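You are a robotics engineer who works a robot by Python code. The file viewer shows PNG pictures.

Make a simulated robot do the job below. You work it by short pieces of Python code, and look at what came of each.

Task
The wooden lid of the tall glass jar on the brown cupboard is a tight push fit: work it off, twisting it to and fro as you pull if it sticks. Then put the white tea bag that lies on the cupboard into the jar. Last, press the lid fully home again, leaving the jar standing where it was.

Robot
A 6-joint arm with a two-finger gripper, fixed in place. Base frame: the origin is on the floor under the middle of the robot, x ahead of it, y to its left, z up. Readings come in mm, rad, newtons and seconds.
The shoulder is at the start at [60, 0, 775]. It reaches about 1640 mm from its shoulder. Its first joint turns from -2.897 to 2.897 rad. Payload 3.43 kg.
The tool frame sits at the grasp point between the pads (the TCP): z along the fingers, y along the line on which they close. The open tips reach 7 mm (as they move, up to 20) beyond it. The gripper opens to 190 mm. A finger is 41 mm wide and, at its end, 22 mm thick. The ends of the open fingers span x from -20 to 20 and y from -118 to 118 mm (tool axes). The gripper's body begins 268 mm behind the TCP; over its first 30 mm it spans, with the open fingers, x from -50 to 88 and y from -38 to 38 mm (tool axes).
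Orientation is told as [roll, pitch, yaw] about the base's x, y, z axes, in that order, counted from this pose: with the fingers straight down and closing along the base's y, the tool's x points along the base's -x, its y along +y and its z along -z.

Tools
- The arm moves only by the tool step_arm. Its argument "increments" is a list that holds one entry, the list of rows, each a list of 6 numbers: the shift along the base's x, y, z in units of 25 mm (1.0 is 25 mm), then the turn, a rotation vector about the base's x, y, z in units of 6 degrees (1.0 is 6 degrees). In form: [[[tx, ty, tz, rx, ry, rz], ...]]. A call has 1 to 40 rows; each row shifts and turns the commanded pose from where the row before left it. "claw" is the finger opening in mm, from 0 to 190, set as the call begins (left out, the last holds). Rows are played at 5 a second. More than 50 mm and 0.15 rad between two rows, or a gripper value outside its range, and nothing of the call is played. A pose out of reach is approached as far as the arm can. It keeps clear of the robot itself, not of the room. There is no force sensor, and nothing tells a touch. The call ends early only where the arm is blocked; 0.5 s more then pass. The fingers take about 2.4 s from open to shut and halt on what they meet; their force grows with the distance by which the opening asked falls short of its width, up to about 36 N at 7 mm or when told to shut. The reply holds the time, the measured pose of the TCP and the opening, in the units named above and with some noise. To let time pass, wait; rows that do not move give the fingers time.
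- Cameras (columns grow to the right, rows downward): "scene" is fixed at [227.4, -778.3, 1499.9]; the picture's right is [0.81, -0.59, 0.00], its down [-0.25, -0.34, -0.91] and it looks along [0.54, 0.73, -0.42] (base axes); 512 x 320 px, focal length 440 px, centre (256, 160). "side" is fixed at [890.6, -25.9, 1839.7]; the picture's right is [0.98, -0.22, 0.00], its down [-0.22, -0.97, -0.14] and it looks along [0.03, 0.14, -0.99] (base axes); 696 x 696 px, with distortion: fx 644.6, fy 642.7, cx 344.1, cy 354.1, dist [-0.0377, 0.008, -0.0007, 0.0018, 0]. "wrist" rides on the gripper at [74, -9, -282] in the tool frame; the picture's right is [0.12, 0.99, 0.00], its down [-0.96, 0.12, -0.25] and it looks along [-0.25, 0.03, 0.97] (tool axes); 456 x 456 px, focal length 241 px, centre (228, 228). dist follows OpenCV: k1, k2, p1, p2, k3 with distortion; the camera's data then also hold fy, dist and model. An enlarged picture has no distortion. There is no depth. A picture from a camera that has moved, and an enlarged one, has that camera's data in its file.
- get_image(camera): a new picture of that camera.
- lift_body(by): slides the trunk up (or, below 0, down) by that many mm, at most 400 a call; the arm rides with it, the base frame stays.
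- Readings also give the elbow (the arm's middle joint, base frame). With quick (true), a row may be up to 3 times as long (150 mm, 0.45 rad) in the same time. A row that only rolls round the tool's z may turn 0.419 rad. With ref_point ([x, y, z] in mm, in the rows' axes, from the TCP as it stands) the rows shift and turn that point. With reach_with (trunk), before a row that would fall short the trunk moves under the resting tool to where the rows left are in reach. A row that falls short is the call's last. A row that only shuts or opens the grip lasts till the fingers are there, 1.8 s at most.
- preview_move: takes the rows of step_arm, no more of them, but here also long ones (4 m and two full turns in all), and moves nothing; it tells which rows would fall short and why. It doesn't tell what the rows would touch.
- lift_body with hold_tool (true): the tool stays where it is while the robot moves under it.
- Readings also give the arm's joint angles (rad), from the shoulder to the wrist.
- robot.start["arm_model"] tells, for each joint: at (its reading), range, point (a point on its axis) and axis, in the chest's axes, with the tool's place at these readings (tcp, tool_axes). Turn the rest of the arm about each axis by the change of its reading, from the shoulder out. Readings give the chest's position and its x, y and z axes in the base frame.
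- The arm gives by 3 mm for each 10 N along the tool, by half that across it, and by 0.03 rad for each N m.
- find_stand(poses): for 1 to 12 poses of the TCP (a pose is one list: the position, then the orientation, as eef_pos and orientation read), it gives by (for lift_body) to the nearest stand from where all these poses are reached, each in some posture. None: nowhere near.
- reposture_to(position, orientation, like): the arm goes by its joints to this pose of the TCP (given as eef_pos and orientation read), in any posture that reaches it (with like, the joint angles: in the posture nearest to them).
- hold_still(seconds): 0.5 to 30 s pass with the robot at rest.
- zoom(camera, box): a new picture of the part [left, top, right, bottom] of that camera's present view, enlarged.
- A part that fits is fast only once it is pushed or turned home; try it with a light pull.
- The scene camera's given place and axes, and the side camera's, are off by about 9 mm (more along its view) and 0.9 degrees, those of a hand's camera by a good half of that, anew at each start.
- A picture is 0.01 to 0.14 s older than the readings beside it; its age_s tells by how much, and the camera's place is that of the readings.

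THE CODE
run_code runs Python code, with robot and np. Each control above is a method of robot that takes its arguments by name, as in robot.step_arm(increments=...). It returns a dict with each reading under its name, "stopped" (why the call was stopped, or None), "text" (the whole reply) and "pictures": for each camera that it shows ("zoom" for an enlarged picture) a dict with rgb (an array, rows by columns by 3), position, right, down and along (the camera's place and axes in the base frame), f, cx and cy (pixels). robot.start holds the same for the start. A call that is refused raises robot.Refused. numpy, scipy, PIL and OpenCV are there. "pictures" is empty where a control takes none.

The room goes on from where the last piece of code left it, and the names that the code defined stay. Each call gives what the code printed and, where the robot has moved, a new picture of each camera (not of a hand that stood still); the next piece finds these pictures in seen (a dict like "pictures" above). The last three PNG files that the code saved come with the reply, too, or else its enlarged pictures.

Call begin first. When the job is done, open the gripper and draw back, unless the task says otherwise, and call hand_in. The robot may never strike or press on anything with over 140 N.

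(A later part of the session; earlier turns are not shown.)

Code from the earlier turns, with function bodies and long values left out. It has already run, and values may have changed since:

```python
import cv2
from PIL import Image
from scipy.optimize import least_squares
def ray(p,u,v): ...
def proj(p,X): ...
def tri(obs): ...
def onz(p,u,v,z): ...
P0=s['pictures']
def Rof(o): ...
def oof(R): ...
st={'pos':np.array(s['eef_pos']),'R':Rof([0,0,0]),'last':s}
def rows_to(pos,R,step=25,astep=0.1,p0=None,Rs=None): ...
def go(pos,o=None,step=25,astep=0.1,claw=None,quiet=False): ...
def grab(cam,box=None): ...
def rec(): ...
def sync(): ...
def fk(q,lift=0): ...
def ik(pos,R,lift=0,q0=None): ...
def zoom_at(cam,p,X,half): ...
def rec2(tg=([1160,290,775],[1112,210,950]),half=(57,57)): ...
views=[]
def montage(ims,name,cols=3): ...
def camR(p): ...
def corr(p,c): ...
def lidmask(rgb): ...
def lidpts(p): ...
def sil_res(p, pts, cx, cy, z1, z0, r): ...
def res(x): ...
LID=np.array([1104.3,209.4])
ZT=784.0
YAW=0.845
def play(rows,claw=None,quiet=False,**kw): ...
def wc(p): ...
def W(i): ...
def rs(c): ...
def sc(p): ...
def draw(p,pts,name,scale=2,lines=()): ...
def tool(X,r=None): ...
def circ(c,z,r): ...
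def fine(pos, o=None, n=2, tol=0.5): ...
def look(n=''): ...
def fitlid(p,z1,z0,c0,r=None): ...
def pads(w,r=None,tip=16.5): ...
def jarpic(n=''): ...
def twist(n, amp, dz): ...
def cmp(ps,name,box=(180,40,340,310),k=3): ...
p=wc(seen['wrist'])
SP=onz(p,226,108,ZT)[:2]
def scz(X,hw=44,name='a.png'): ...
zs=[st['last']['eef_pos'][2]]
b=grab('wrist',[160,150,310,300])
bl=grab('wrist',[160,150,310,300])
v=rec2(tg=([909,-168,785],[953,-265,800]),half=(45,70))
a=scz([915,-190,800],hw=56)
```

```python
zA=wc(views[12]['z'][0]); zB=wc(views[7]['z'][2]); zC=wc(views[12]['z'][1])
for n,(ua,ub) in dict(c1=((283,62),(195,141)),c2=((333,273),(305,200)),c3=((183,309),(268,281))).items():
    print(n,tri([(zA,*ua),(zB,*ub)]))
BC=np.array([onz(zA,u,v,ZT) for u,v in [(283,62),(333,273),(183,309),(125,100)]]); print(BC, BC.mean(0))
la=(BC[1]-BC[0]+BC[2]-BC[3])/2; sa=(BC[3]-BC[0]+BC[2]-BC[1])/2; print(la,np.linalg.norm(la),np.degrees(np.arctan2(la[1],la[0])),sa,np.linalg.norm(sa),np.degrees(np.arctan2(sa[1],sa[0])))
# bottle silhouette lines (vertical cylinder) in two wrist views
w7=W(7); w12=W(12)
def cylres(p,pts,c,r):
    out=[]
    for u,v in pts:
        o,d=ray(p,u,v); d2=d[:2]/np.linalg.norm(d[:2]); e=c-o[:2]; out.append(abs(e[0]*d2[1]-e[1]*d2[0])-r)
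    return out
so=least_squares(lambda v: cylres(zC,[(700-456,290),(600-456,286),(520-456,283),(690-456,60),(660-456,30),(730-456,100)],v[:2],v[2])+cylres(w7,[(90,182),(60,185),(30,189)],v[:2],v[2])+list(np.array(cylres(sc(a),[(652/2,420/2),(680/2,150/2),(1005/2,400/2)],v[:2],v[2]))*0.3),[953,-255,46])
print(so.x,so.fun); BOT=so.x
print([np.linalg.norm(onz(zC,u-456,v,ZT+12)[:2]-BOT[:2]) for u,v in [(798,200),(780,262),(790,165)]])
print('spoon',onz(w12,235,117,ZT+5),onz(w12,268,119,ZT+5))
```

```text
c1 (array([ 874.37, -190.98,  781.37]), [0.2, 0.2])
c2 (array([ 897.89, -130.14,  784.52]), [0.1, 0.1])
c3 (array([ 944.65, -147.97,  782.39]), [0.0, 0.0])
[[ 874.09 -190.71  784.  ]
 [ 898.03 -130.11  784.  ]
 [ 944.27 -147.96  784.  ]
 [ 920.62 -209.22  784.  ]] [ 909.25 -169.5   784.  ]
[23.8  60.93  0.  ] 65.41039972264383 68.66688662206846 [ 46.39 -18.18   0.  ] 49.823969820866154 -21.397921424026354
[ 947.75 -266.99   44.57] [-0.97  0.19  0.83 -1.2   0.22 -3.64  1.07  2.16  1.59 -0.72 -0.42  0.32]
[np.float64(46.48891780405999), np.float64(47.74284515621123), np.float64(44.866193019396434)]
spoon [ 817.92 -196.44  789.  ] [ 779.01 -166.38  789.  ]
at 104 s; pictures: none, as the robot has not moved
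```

```python
BAG=BC.mean(0)[:2]; lvec=np.array([0.364,0.931]); BY=1.197-np.pi
BG=BAG+7*lvec
go([900,-90,900],[0,0,-0.5],astep=0.14,claw=68)
go([900,-90,900],[0,0,BY],astep=0.14)
go([*BG,880],[0,0,BY],step=12)
go([*BG,830],[0,0,BY],step=10)
fine([*BG,830],[0,0,BY])
b=grab('wrist',[150,130,310,290])
draw(wc(b),list(BC),'b.png',2,pads(68)+[np.array(pads(68)[0])-[0,0,30],np.array(pads(68)[1])-[0,0,30],circ(BOT,790,46)]);
a=scz([915,-190,815],hw=56)
```

```text
t 106.7 pos [899.5, -89.5, 899.4] cmd [900. -90. 900.] ori [0.005, -0.003, -0.504] w 67.9
t 109.3 pos [900.0, -89.8, 899.7] cmd [900. -90. 900.] ori [0.002, -0.002, -1.95] w 67.9
t 111.1 pos [910.4, -164.6, 880.9] cmd [ 911.8  -162.98  880.  ] ori [-0.001, 0.001, -1.946] w 67.9
t 112.5 pos [910.6, -162.4, 828.8] cmd [ 911.8  -162.98  830.  ] ori [0.002, -0.003, -1.947] w 67.9
fine [910.4, -163.5, 831.1] [-0.007, -0.001, -1.946] 67.9
at 114 s; pictures: scene, wrist, side, b.png, a.png
```

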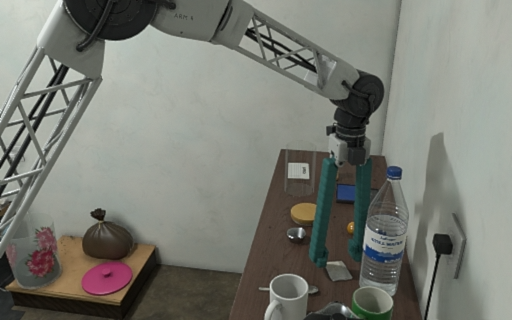

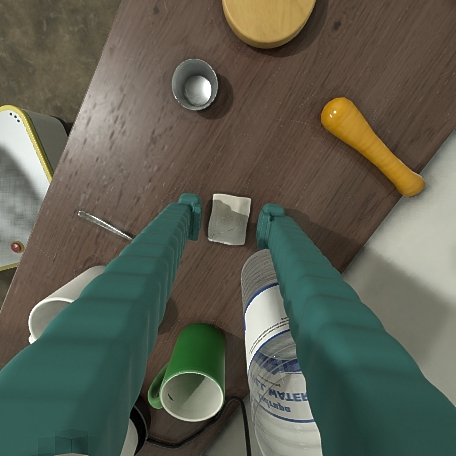

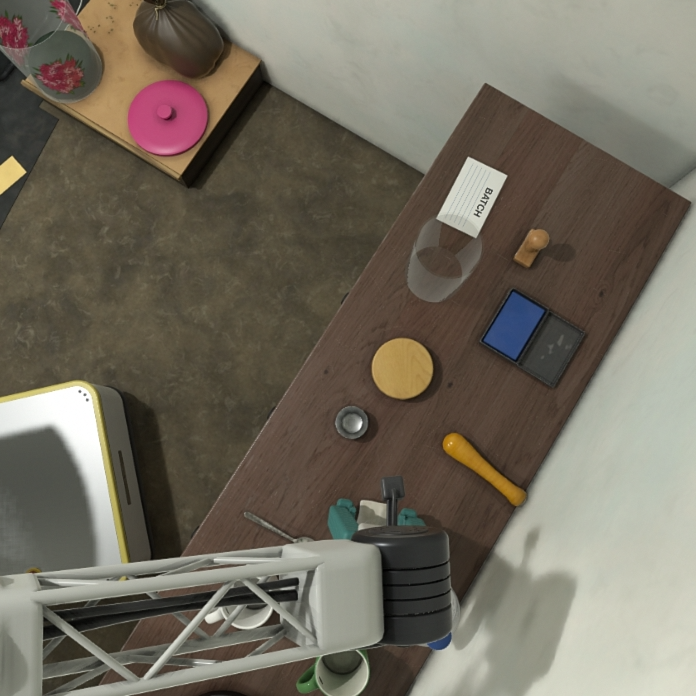

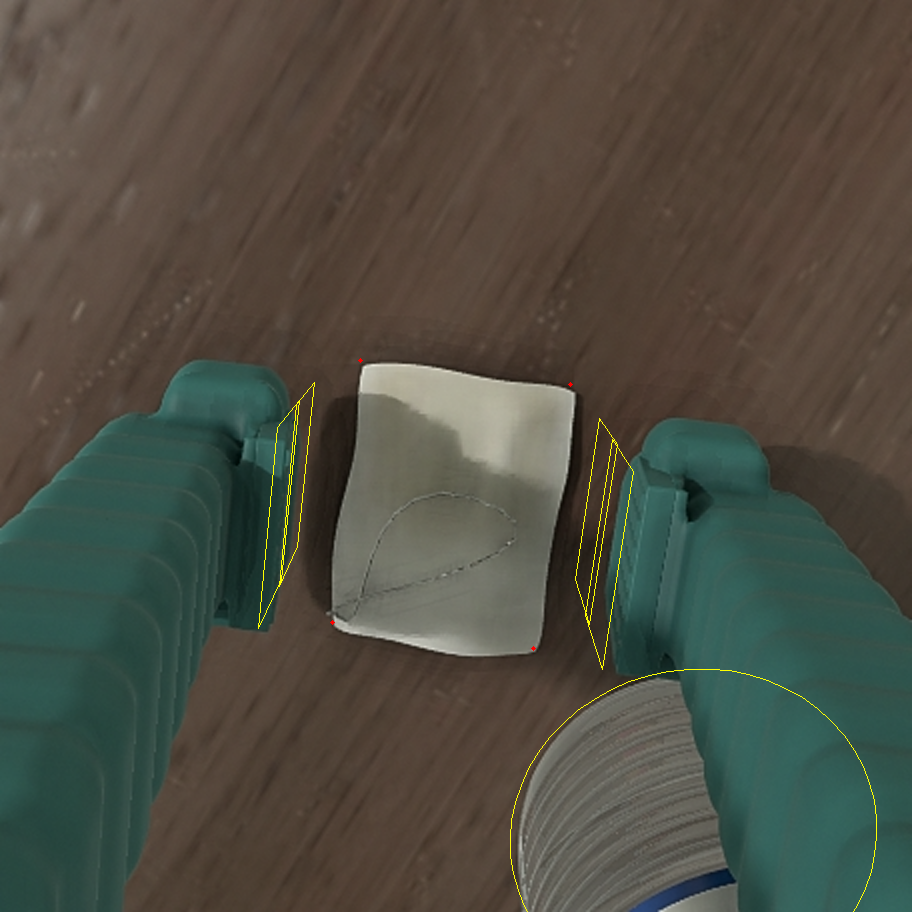

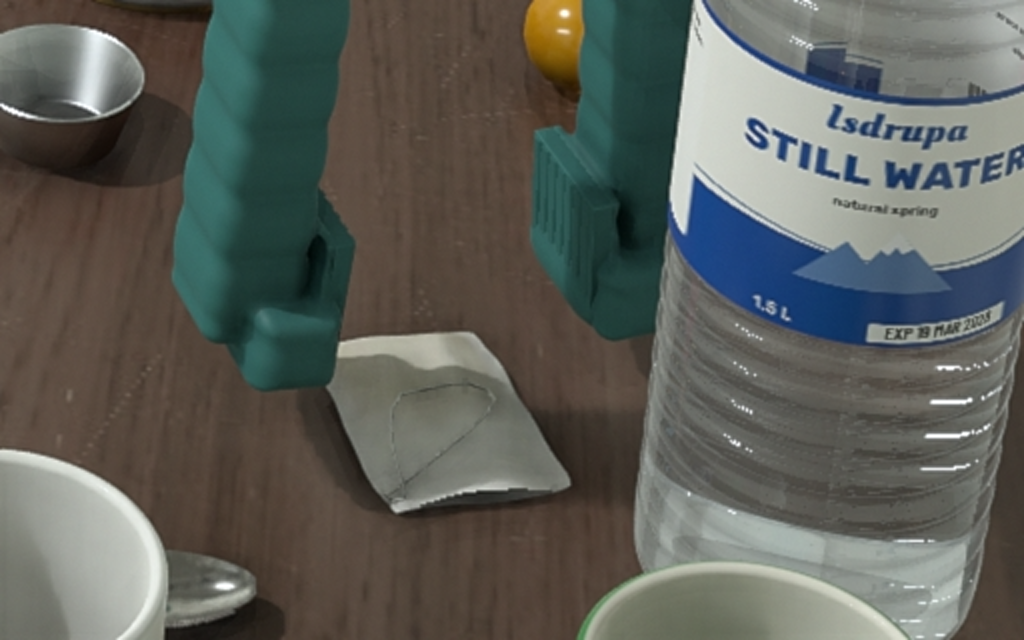

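```python
go([*BG,808],[0,0,BY],step=5,claw=62)
zs=[st['last']['eef_pos'][2]]
for k in range(10):
    r=play([[0,0,-2/25,0,0,0],[0]*6],quiet=True); zs.append(r['eef_pos'][2]); print(st['pos'][2],r['eef_pos'],r['orientation'],r['width'])
    if len(zs)>2 and zs[-3]-zs[-1]<1.5: break
b=grab('wrist',[150,130,310,290]); draw(wc(b),list(BC),'b.png',2,pads(62))
a=scz([915,-180,800],hw=44)
```

```text
t 115.1 pos [911.1, -165.3, 807.4] cmd [ 911.8  -162.98  808.  ] ori [-0.009, -0.001, -1.946] w 62.1
806.0000000000001 [911.3, -165.3, 804.9] [-0.009, -0.002, -1.946] 62.1
804.0000000000001 [910.4, -164.4, 802.7] [-0.009, -0.001, -1.946] 62.1
802.0000000000001 [910.0, -164.0, 800.6] [-0.009, -0.001, -1.946] 62.1
800.0000000000001 [910.3, -164.5, 800.4] [-0.009, -0.001, -1.946] 62.1
798.0000000000001 [910.3, -164.5, 800.1] [-0.004, -0.001, -1.947] 62.1
at 118 s; pictures: scene, wrist, side, b.png, a.png
```

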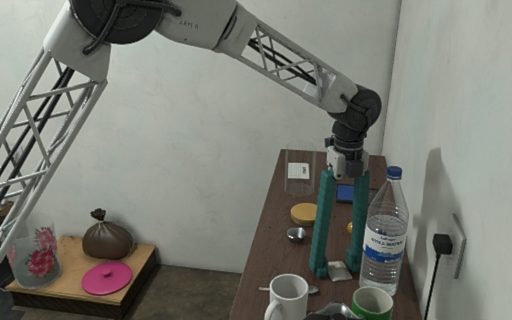

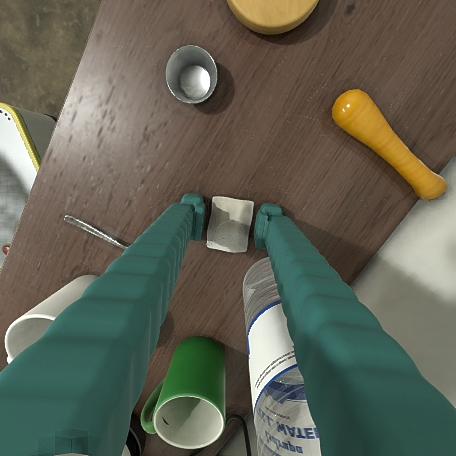

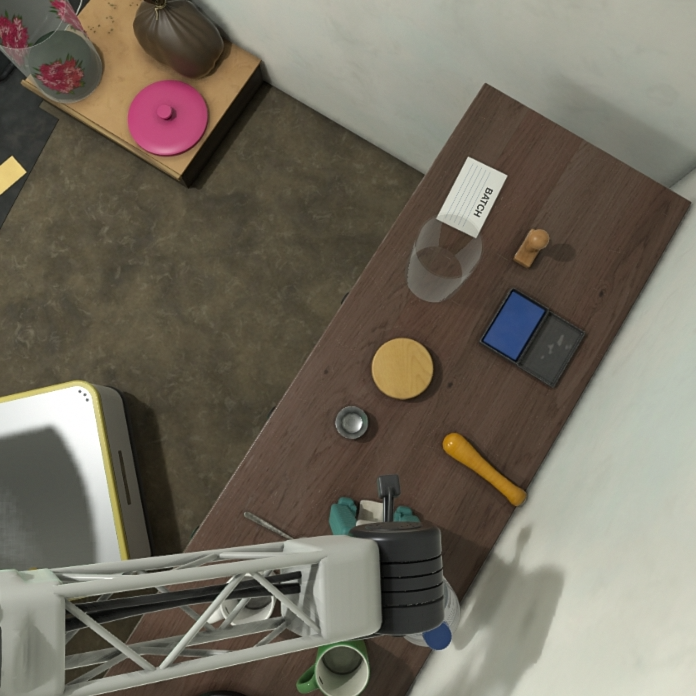

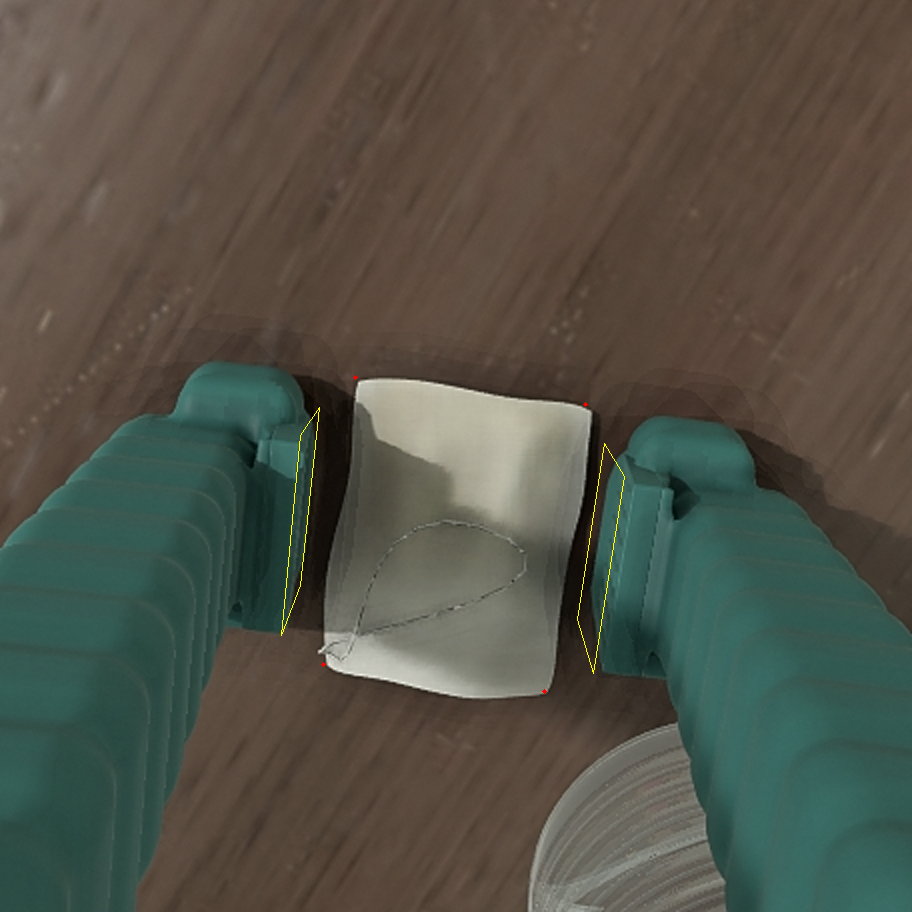

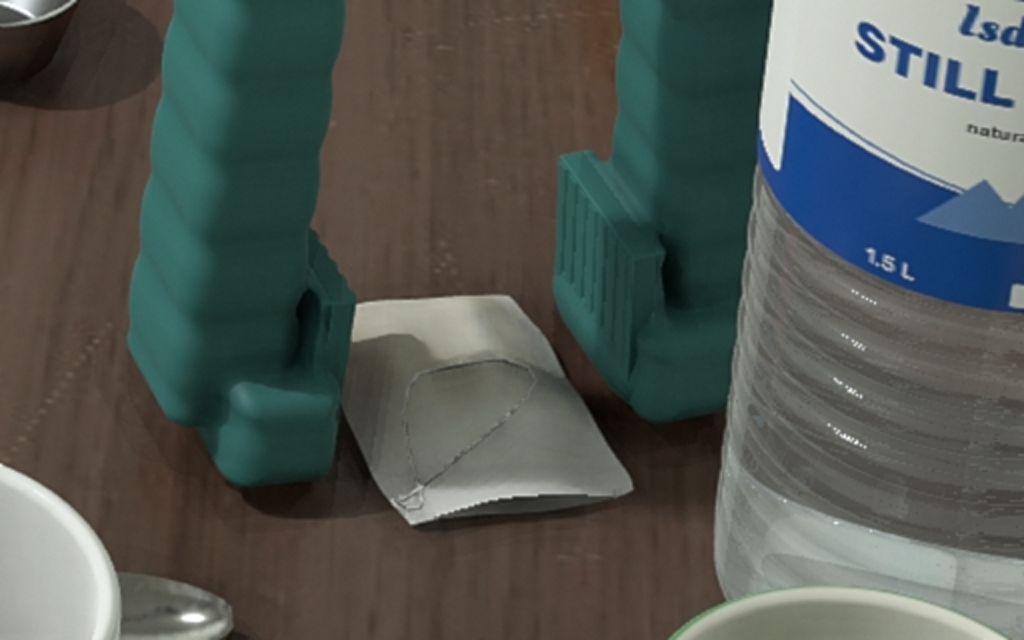

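```python
play([[0,0,3.6/25,0,0,0],[0]*6])
play([[0]*6]*2,claw=53)
play([[0]*6]*2,claw=47)
play([[0]*6]*2,claw=43)
b=grab('wrist',[150,130,310,290]); draw(wc(b),list(BC),'b.png',2)
a=scz([915,-180,800],hw=44)
```

```text
t 118.4 pos [909.0, -164.4, 801.4] cmd [ 911.8  -162.98  801.6 ] ori [-0.007, 0.002, -1.946] w 62.1
t 119.4 pos [909.1, -164.4, 801.2] cmd [ 911.8  -162.98  801.6 ] ori [-0.007, 0.002, -1.946] w 53.1
t 120.4 pos [909.3, -164.5, 800.9] cmd [ 911.8  -162.98  801.6 ] ori [-0.009, 0.002, -1.946] w 47.3
t 125.8 pos [908.6, -163.9, 801.7] cmd [ 911.8  -162.98  801.6 ] ori [-0.009, 0.002, -1.946] w 41.7
at 126 s; pictures: scene, wrist, side, b.png, a.png
```

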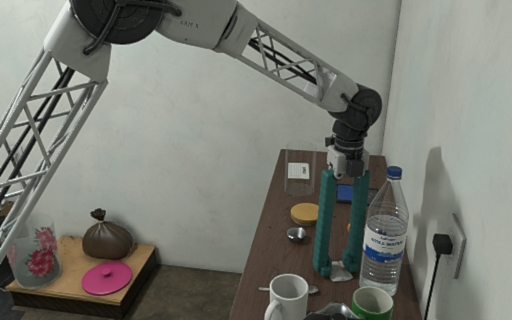

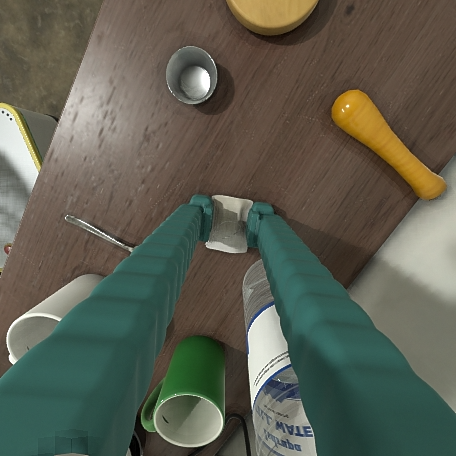

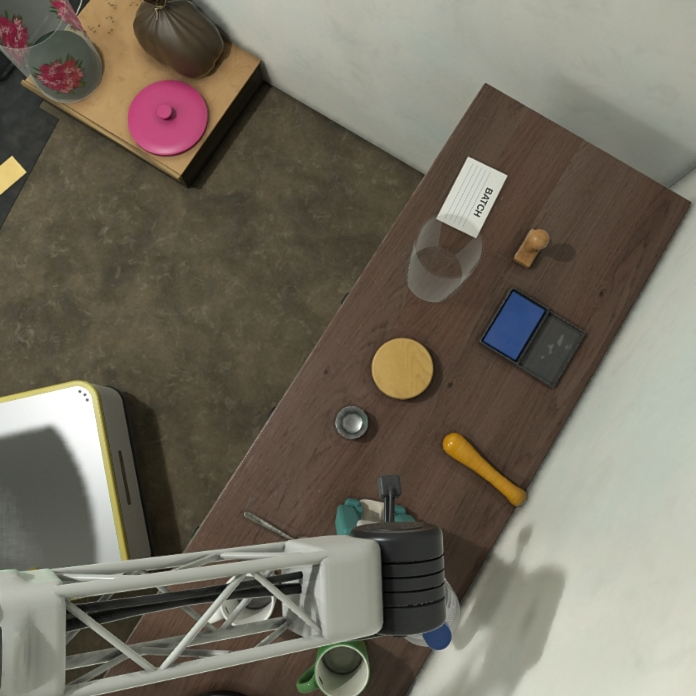

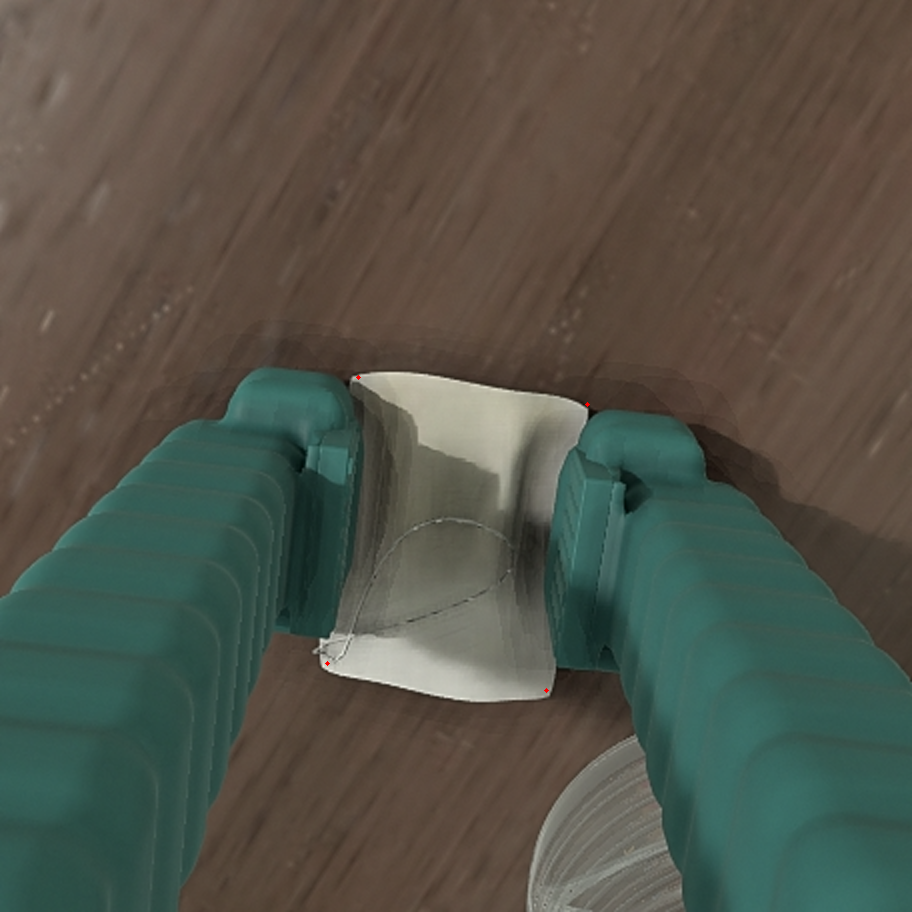

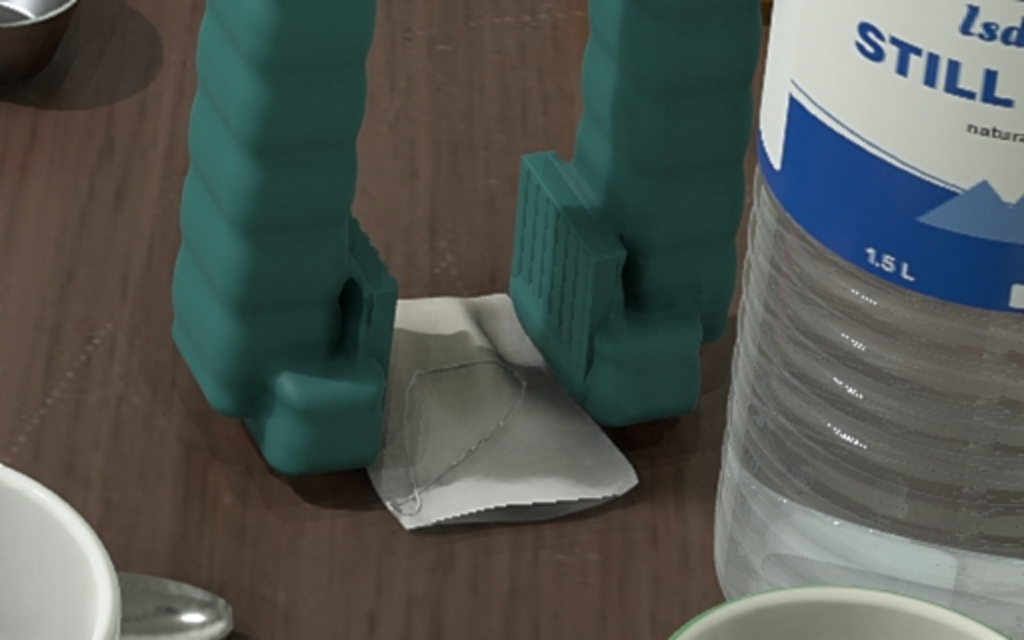

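```python
play([[0]*6]*2,claw=33)
b0=grab('wrist',[180,170,280,270]); a0=scz([915,-180,800],hw=44,name=None)
play([[0]*6]*2,claw=24)
b=grab('wrist',[180,170,280,270]); montage([b0['rgb'],b['rgb']],'b.png',2)
a=scz([915,-180,800],hw=44)
```

```text
t 131.2 pos [908.7, -164.0, 801.5] cmd [ 911.8  -162.98  801.6 ] ori [-0.009, 0.002, -1.946] w 31.2
t 136.6 pos [908.8, -164.0, 801.2] cmd [ 911.8  -162.98  801.6 ] ori [-0.009, 0.002, -1.946] w 21.3
at 137 s; pictures: scene, wrist, side, b.png, a.png
```

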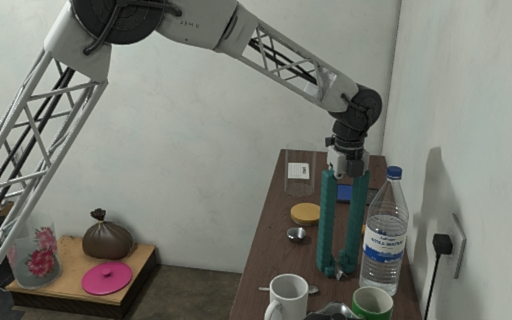

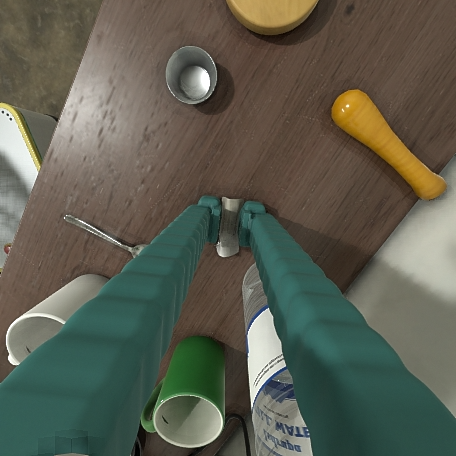

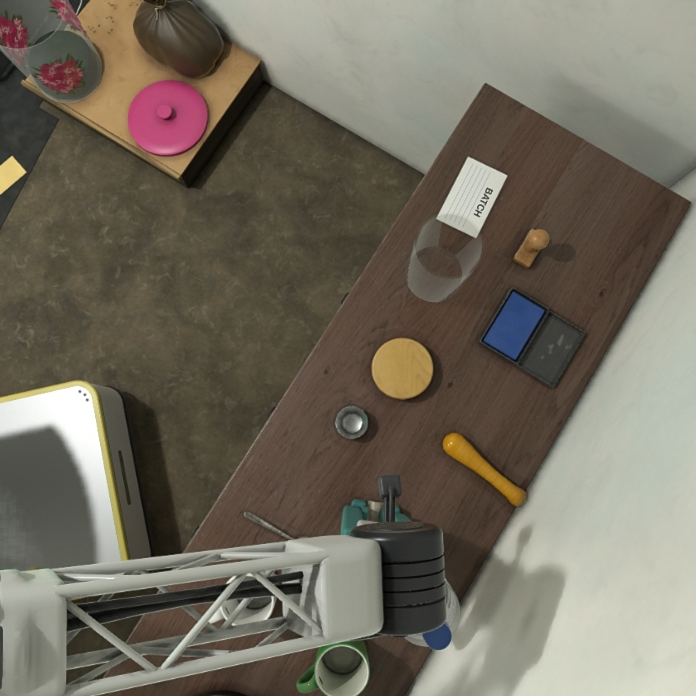

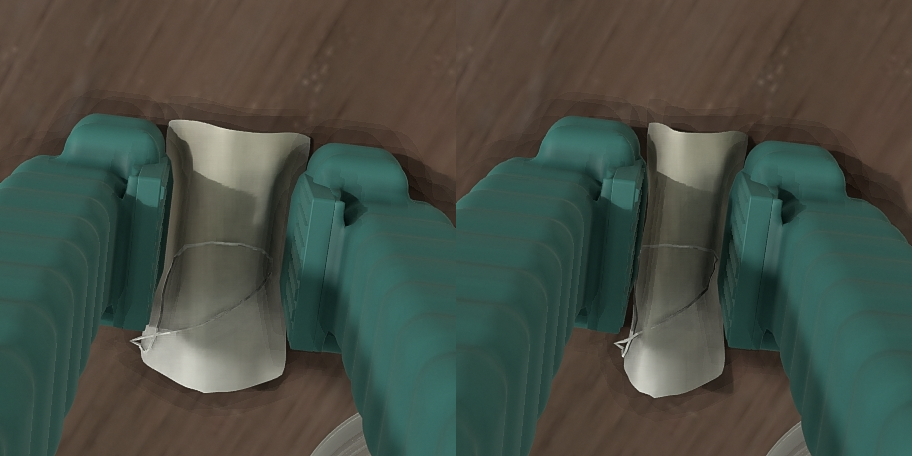

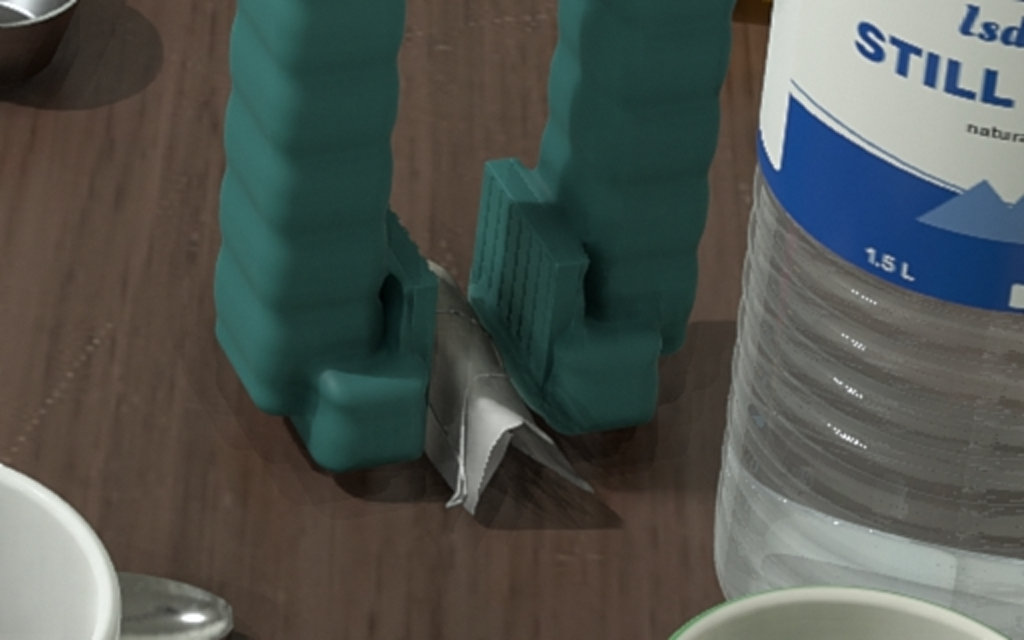

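```python
play([[0]*6]*2,claw=13)
b0=grab('wrist',[180,170,280,270])
play([[0,0,5/25,0,0,0]]*5)
b=grab('wrist',[180,170,280,270]); montage([b0['rgb'],b['rgb']],'b.png',2)
a=scz([915,-180,810],hw=44)
```

```text
t 142.0 pos [909.1, -164.1, 800.9] cmd [ 911.8  -162.98  801.6 ] ori [-0.009, 0.0, -1.946] w 9.4
t 143.8 pos [910.0, -166.3, 825.7] cmd [ 911.8  -162.98  826.6 ] ori [-0.009, 0.002, -1.946] w 9.4
at 144 s; pictures: scene, wrist, side, b.png, a.png
```

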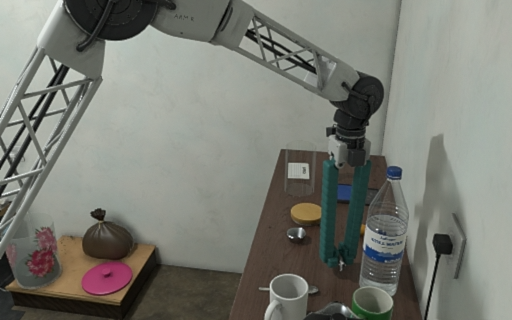

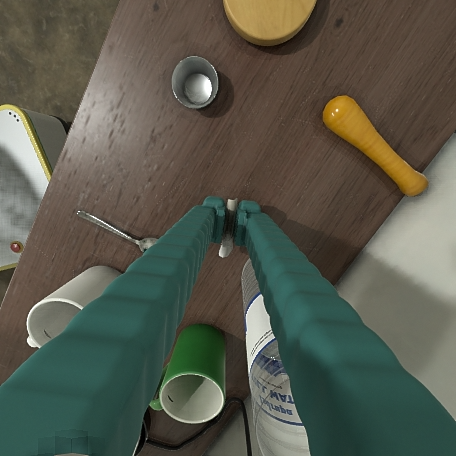

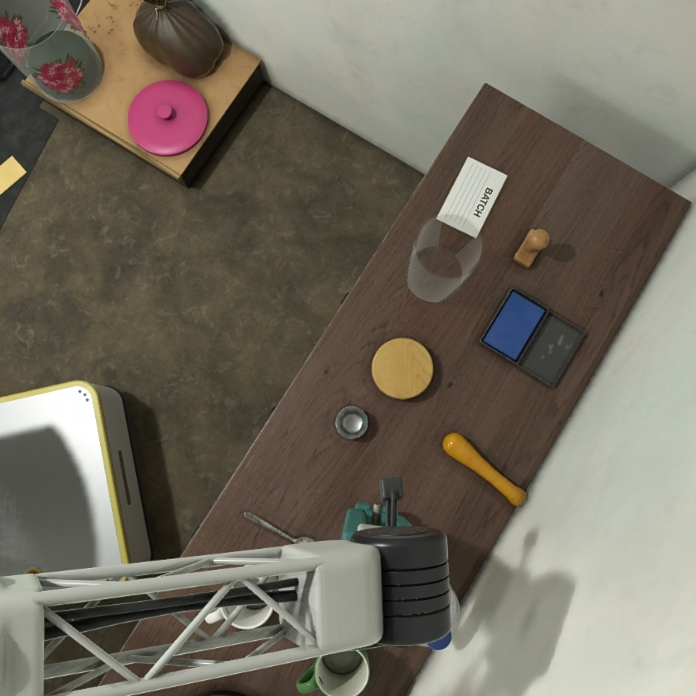

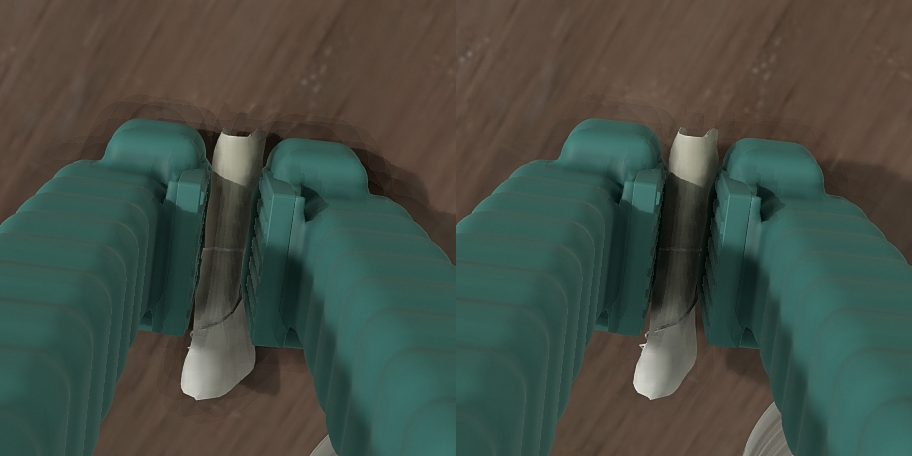

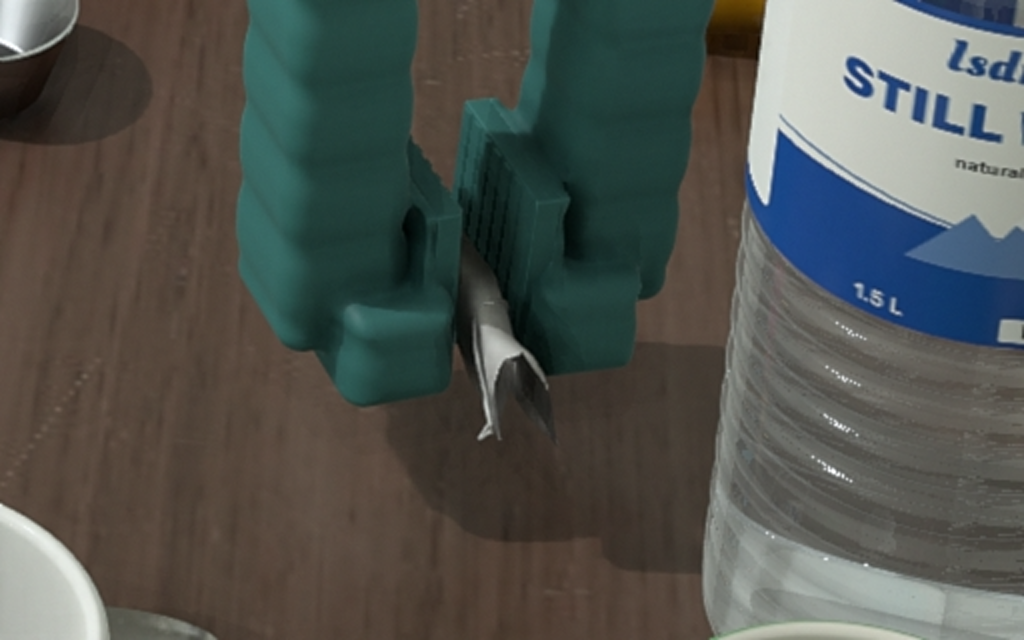

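```python
go([905,-130,870],[0,0,BY],step=10)
go([920,-80,1000],[0,0,BY],step=18)
DP=LID+5.5*lvec
go([*DP,1000],[0,0,BY],step=18)
go([*DP,980],[0,0,BY],step=6)
fine([*DP,980],[0,0,BY])
b=grab('wrist',[160,150,310,300]); draw(wc(b),[],'b.png',2,[circ(LID,945,49.2),circ(LID,945,45)])
a=scz([*LID,950],hw=44)
```

```text
t 145.5 pos [904.4, -132.4, 871.1] cmd [ 905. -130.  870.] ori [-0.007, 0.0, -1.946] w 9.4
t 147.6 pos [920.3, -81.0, 1000.6] cmd [ 920.  -80. 1000.] ori [-0.007, 0.0, -1.946] w 9.4
t 152.1 pos [1106.2, 212.1, 998.0] cmd [1106.3   214.52 1000.  ] ori [-0.005, 0.001, -1.942] w 9.4
t 153.5 pos [1105.5, 211.3, 979.0] cmd [1106.3   214.52  980.  ] ori [-0.009, 0.002, -1.94] w 9.4
fine [1107.0, 215.0, 980.1] [-0.005, 0.0, -1.94] 9.4
at 155 s; pictures: scene, wrist, side, b.png, a.png
```

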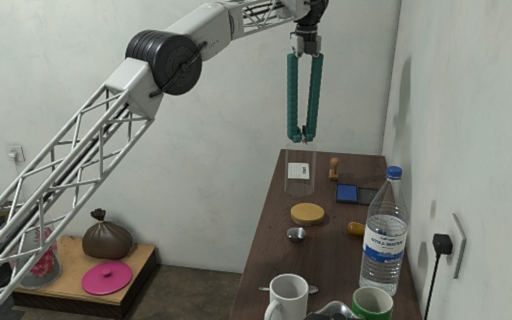

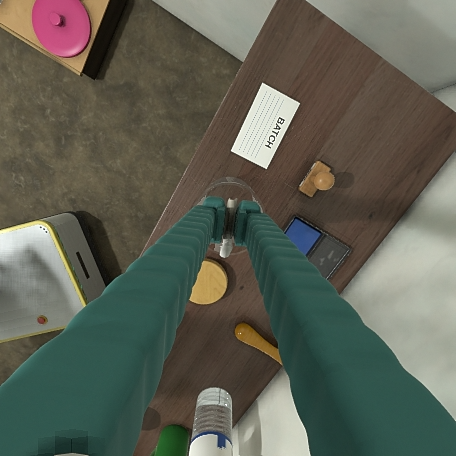

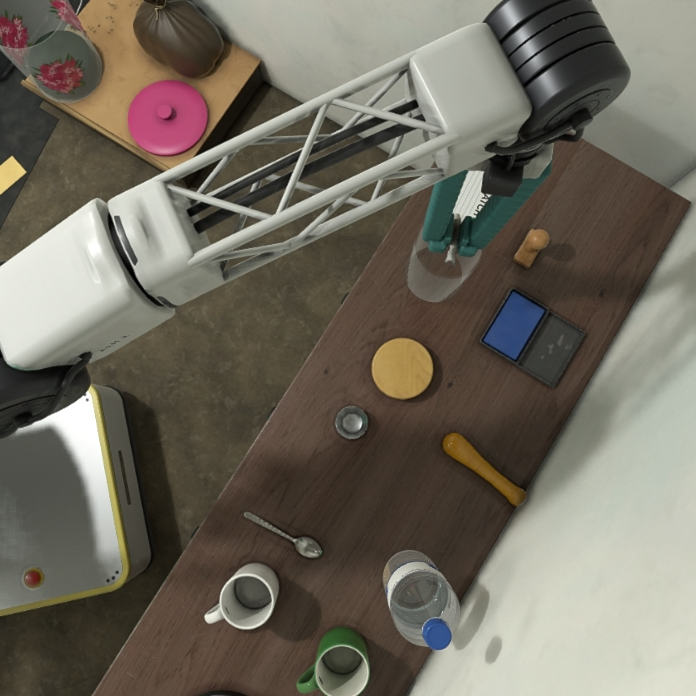

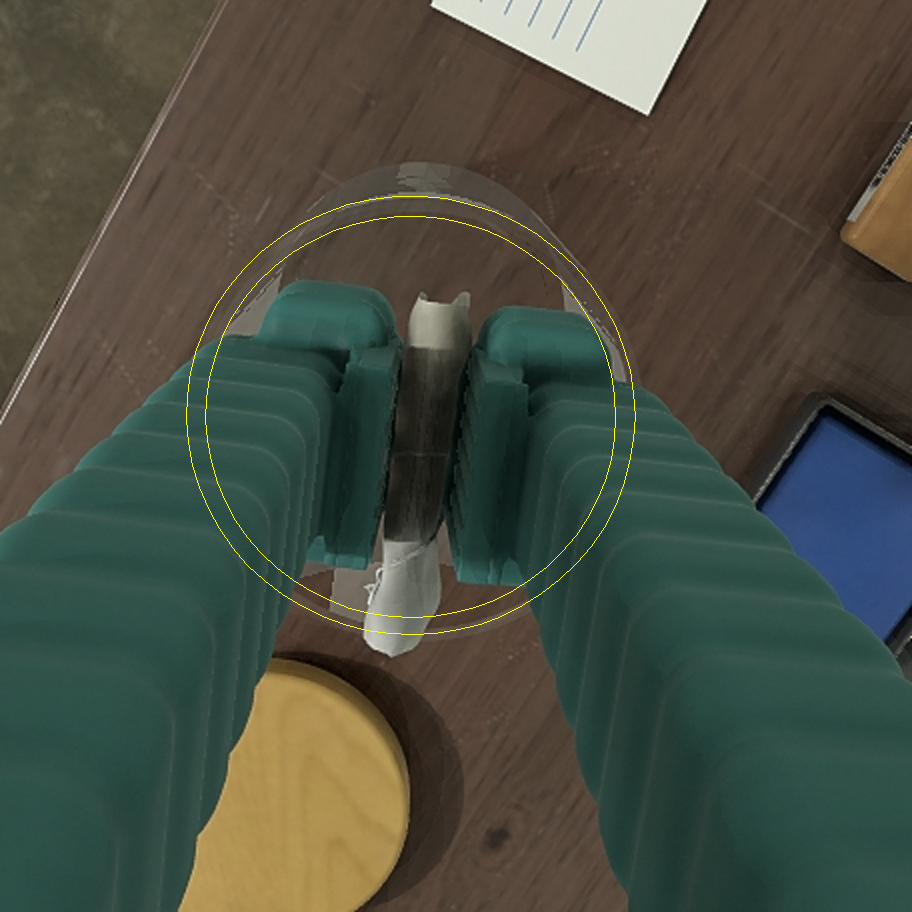

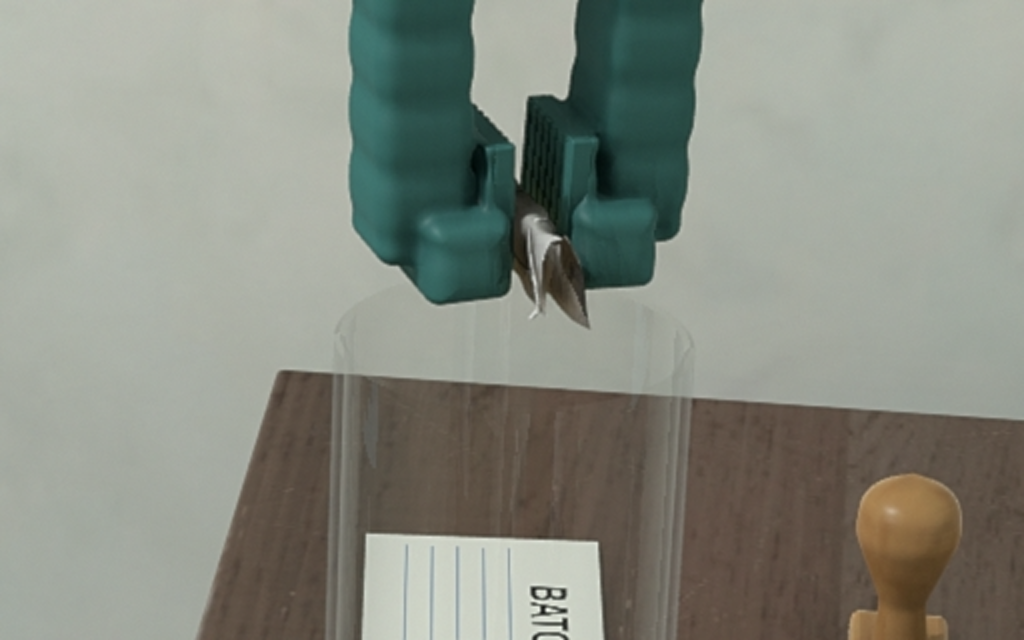

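```python
e1=onz(wc(b),440/2,303/2,974); e2=onz(wc(b),390/2,655/2,976); cen=(e1+e2)/2
print(e1,e2,np.linalg.norm(e1-e2),cen[:2]-LID)
DP2=np.array(st['last']['eef_pos'][:2])-(cen[:2]-LID); print(DP2)
go([*DP2,968],[0,0,BY],step=3); fine([*DP2,968],[0,0,BY],tol=1.0)
a0=scz([*LID,950],hw=44,name='a0.png')
play([[0]*6]*2,claw=24)
a=scz([*LID,950],hw=44)
b=grab('wrist',[160,150,310,300]); draw(wc(b),[],'b.png',2,[circ(LID,945,49.2),circ(LID,945,45)]);
```

```text
[1117.71  237.55  974.  ] [1090.23  169.65  976.  ] 73.27623414353228 [-0.33 -5.8 ]
[1107.33  220.8 ]
t 156.4 pos [1108.0, 222.7, 967.7] cmd [1107.33  220.8   968.  ] ori [-0.005, 0.0, -1.94] w 9.4
fine [1106.6, 221.2, 968.4] [0.005, 0.006, -1.948] 9.4
t 158.7 pos [1107.0, 221.4, 968.6] cmd [1107.33  220.8   968.  ] ori [0.005, 0.006, -1.948] w 23.5
at 159 s; pictures: scene, wrist, side, a0.png, a.png, b.png
```

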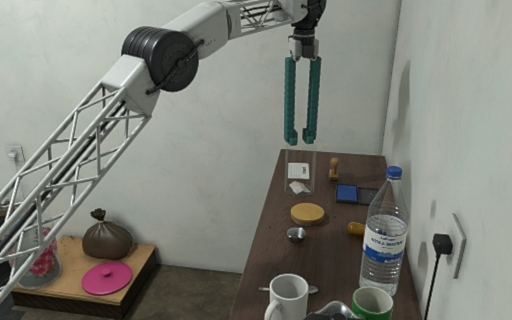

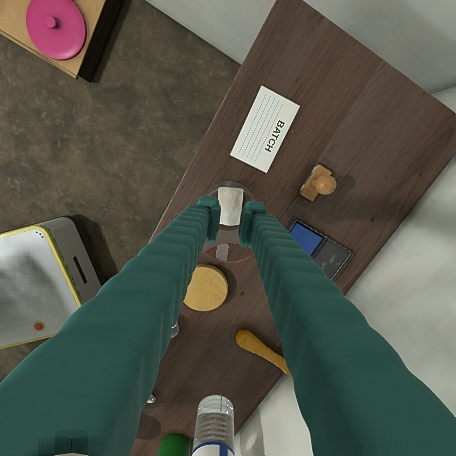

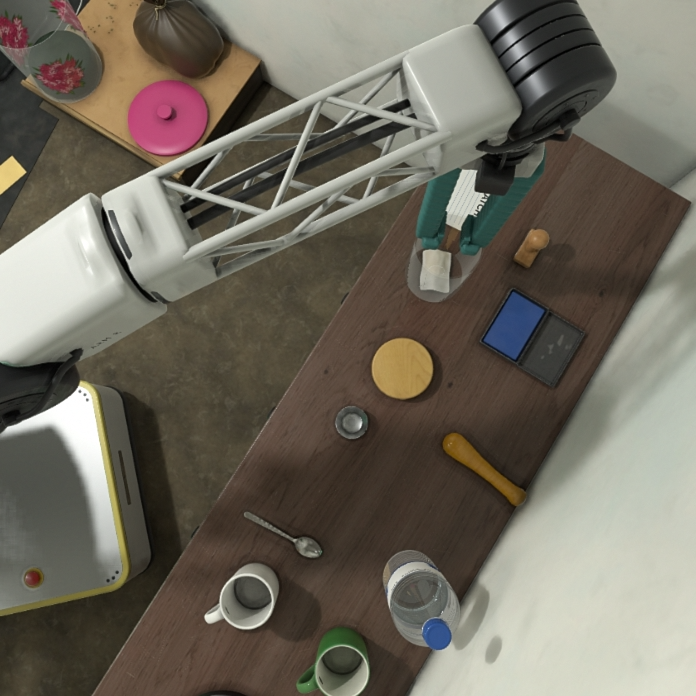

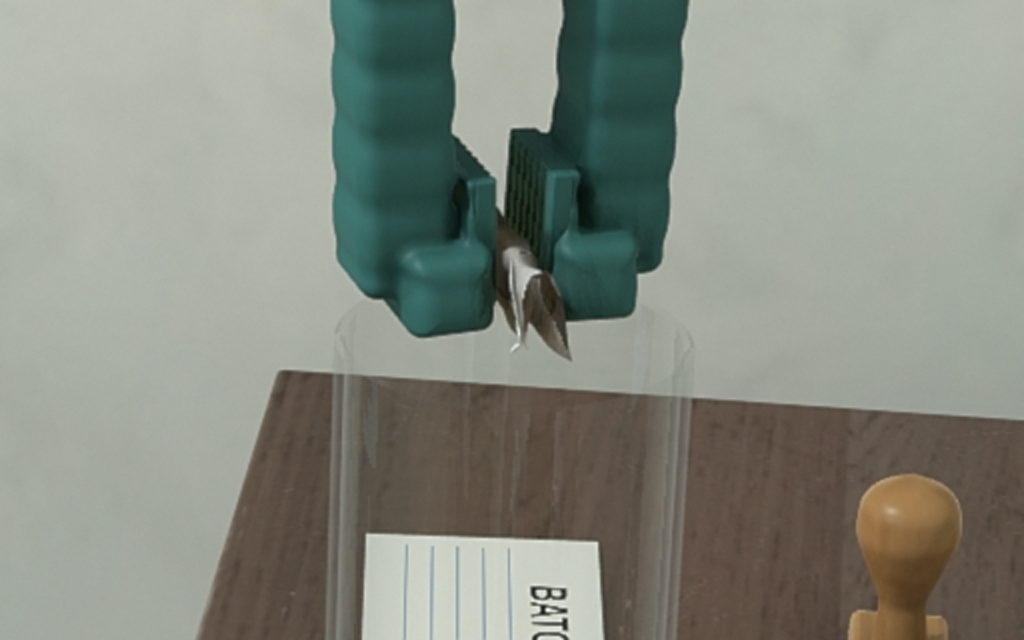

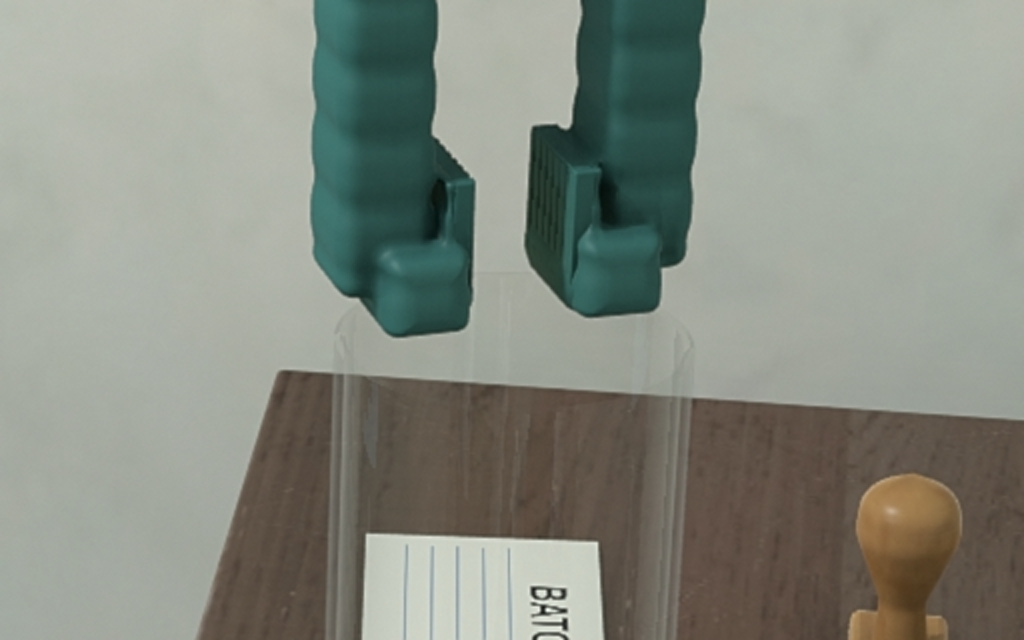

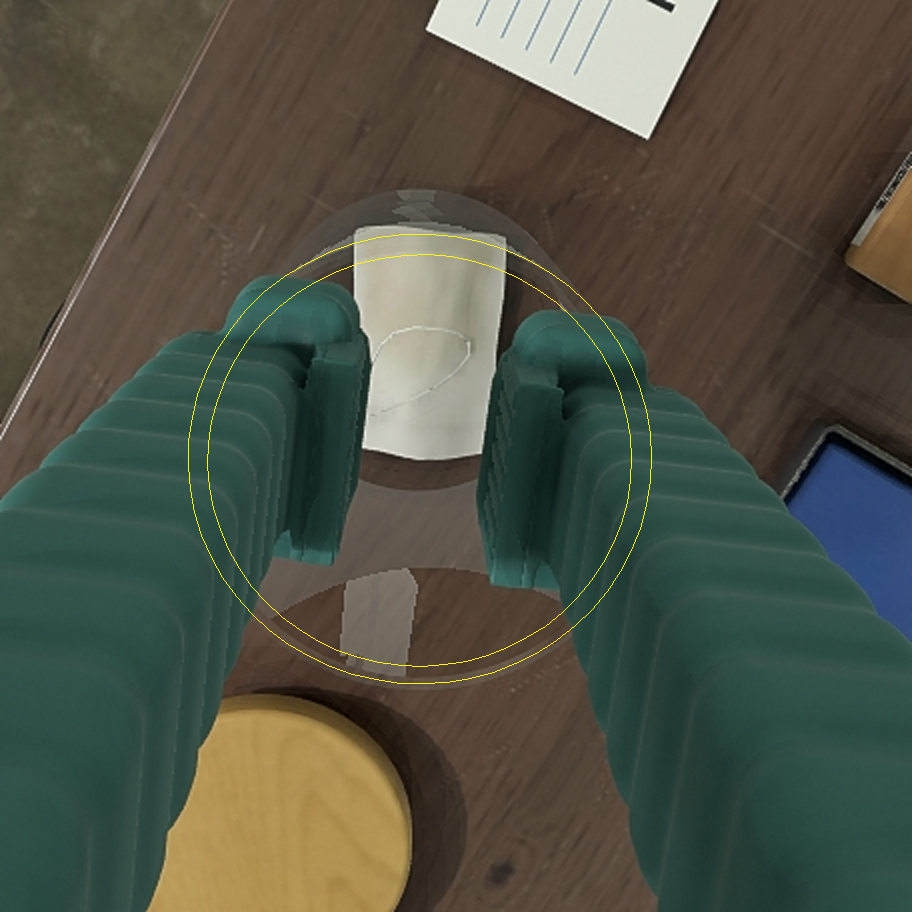

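```python
go([*DP2,1005],[0,0,BY],step=10)
SL=np.array([1011.3,62.6])
go([*SL,1005],[0,0,-0.55],step=20,astep=0.14,claw=118)
go([*SL,1005],[0,0,YAW],astep=0.14)
go([*SL,840],[0,0,YAW],step=18)
fine([*SL,840],[0,0,YAW],tol=1)
b=grab('wrist',[160,150,310,300]); print(fitlid(wc(b),959.5-153.3,946-153.3,SP))
go([*SL,803.3],[0,0,YAW],step=6,claw=112)
fine([*SL,803.3],[0,0,YAW],tol=0.8,n=3)
b=grab('wrist',[160,150,310,300]); print(fitlid(wc(b),959.5-153.3,946-153.3,SP)); Image.fromarray(b['rgb']).save('b.png')
a=scz([*SP,810])
```

```text
t 160.1 pos [1107.5, 221.6, 1005.2] cmd [1107.33  220.8  1005.  ] ori [0.005, 0.006, -1.948] w 23.5
t 162.6 pos [1011.0, 61.1, 1005.1] cmd [1011.3   62.6 1005. ] ori [0.007, 0.005, -0.555] w 117.9
t 165.0 pos [1010.9, 62.5, 1005.5] cmd [1011.3   62.6 1005. ] ori [0.003, 0.003, 0.841] w 117.9
t 167.5 pos [1012.2, 59.5, 840.9] cmd [1011.3   62.6  840. ] ori [0.002, 0.004, 0.836] w 117.9
fine [1010.7, 61.8, 839.9] [-0.001, -0.001, 0.844] 117.9
(array([1011.88,   61.15,   48.96]), np.float64(0.12225965416088513))
t 170.6 pos [1010.4, 63.8, 804.8] cmd [1011.3   62.6  803.3] ori [0.0, -0.001, 0.844] w 112.5
fine [1010.2, 63.4, 803.6] [-0.003, -0.001, 0.855] 112.5
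(array([1011.79,   61.98,   48.96]), np.float64(0.1764777777980271))
at 172 s; pictures: scene, wrist, side, b.png, a.png
```

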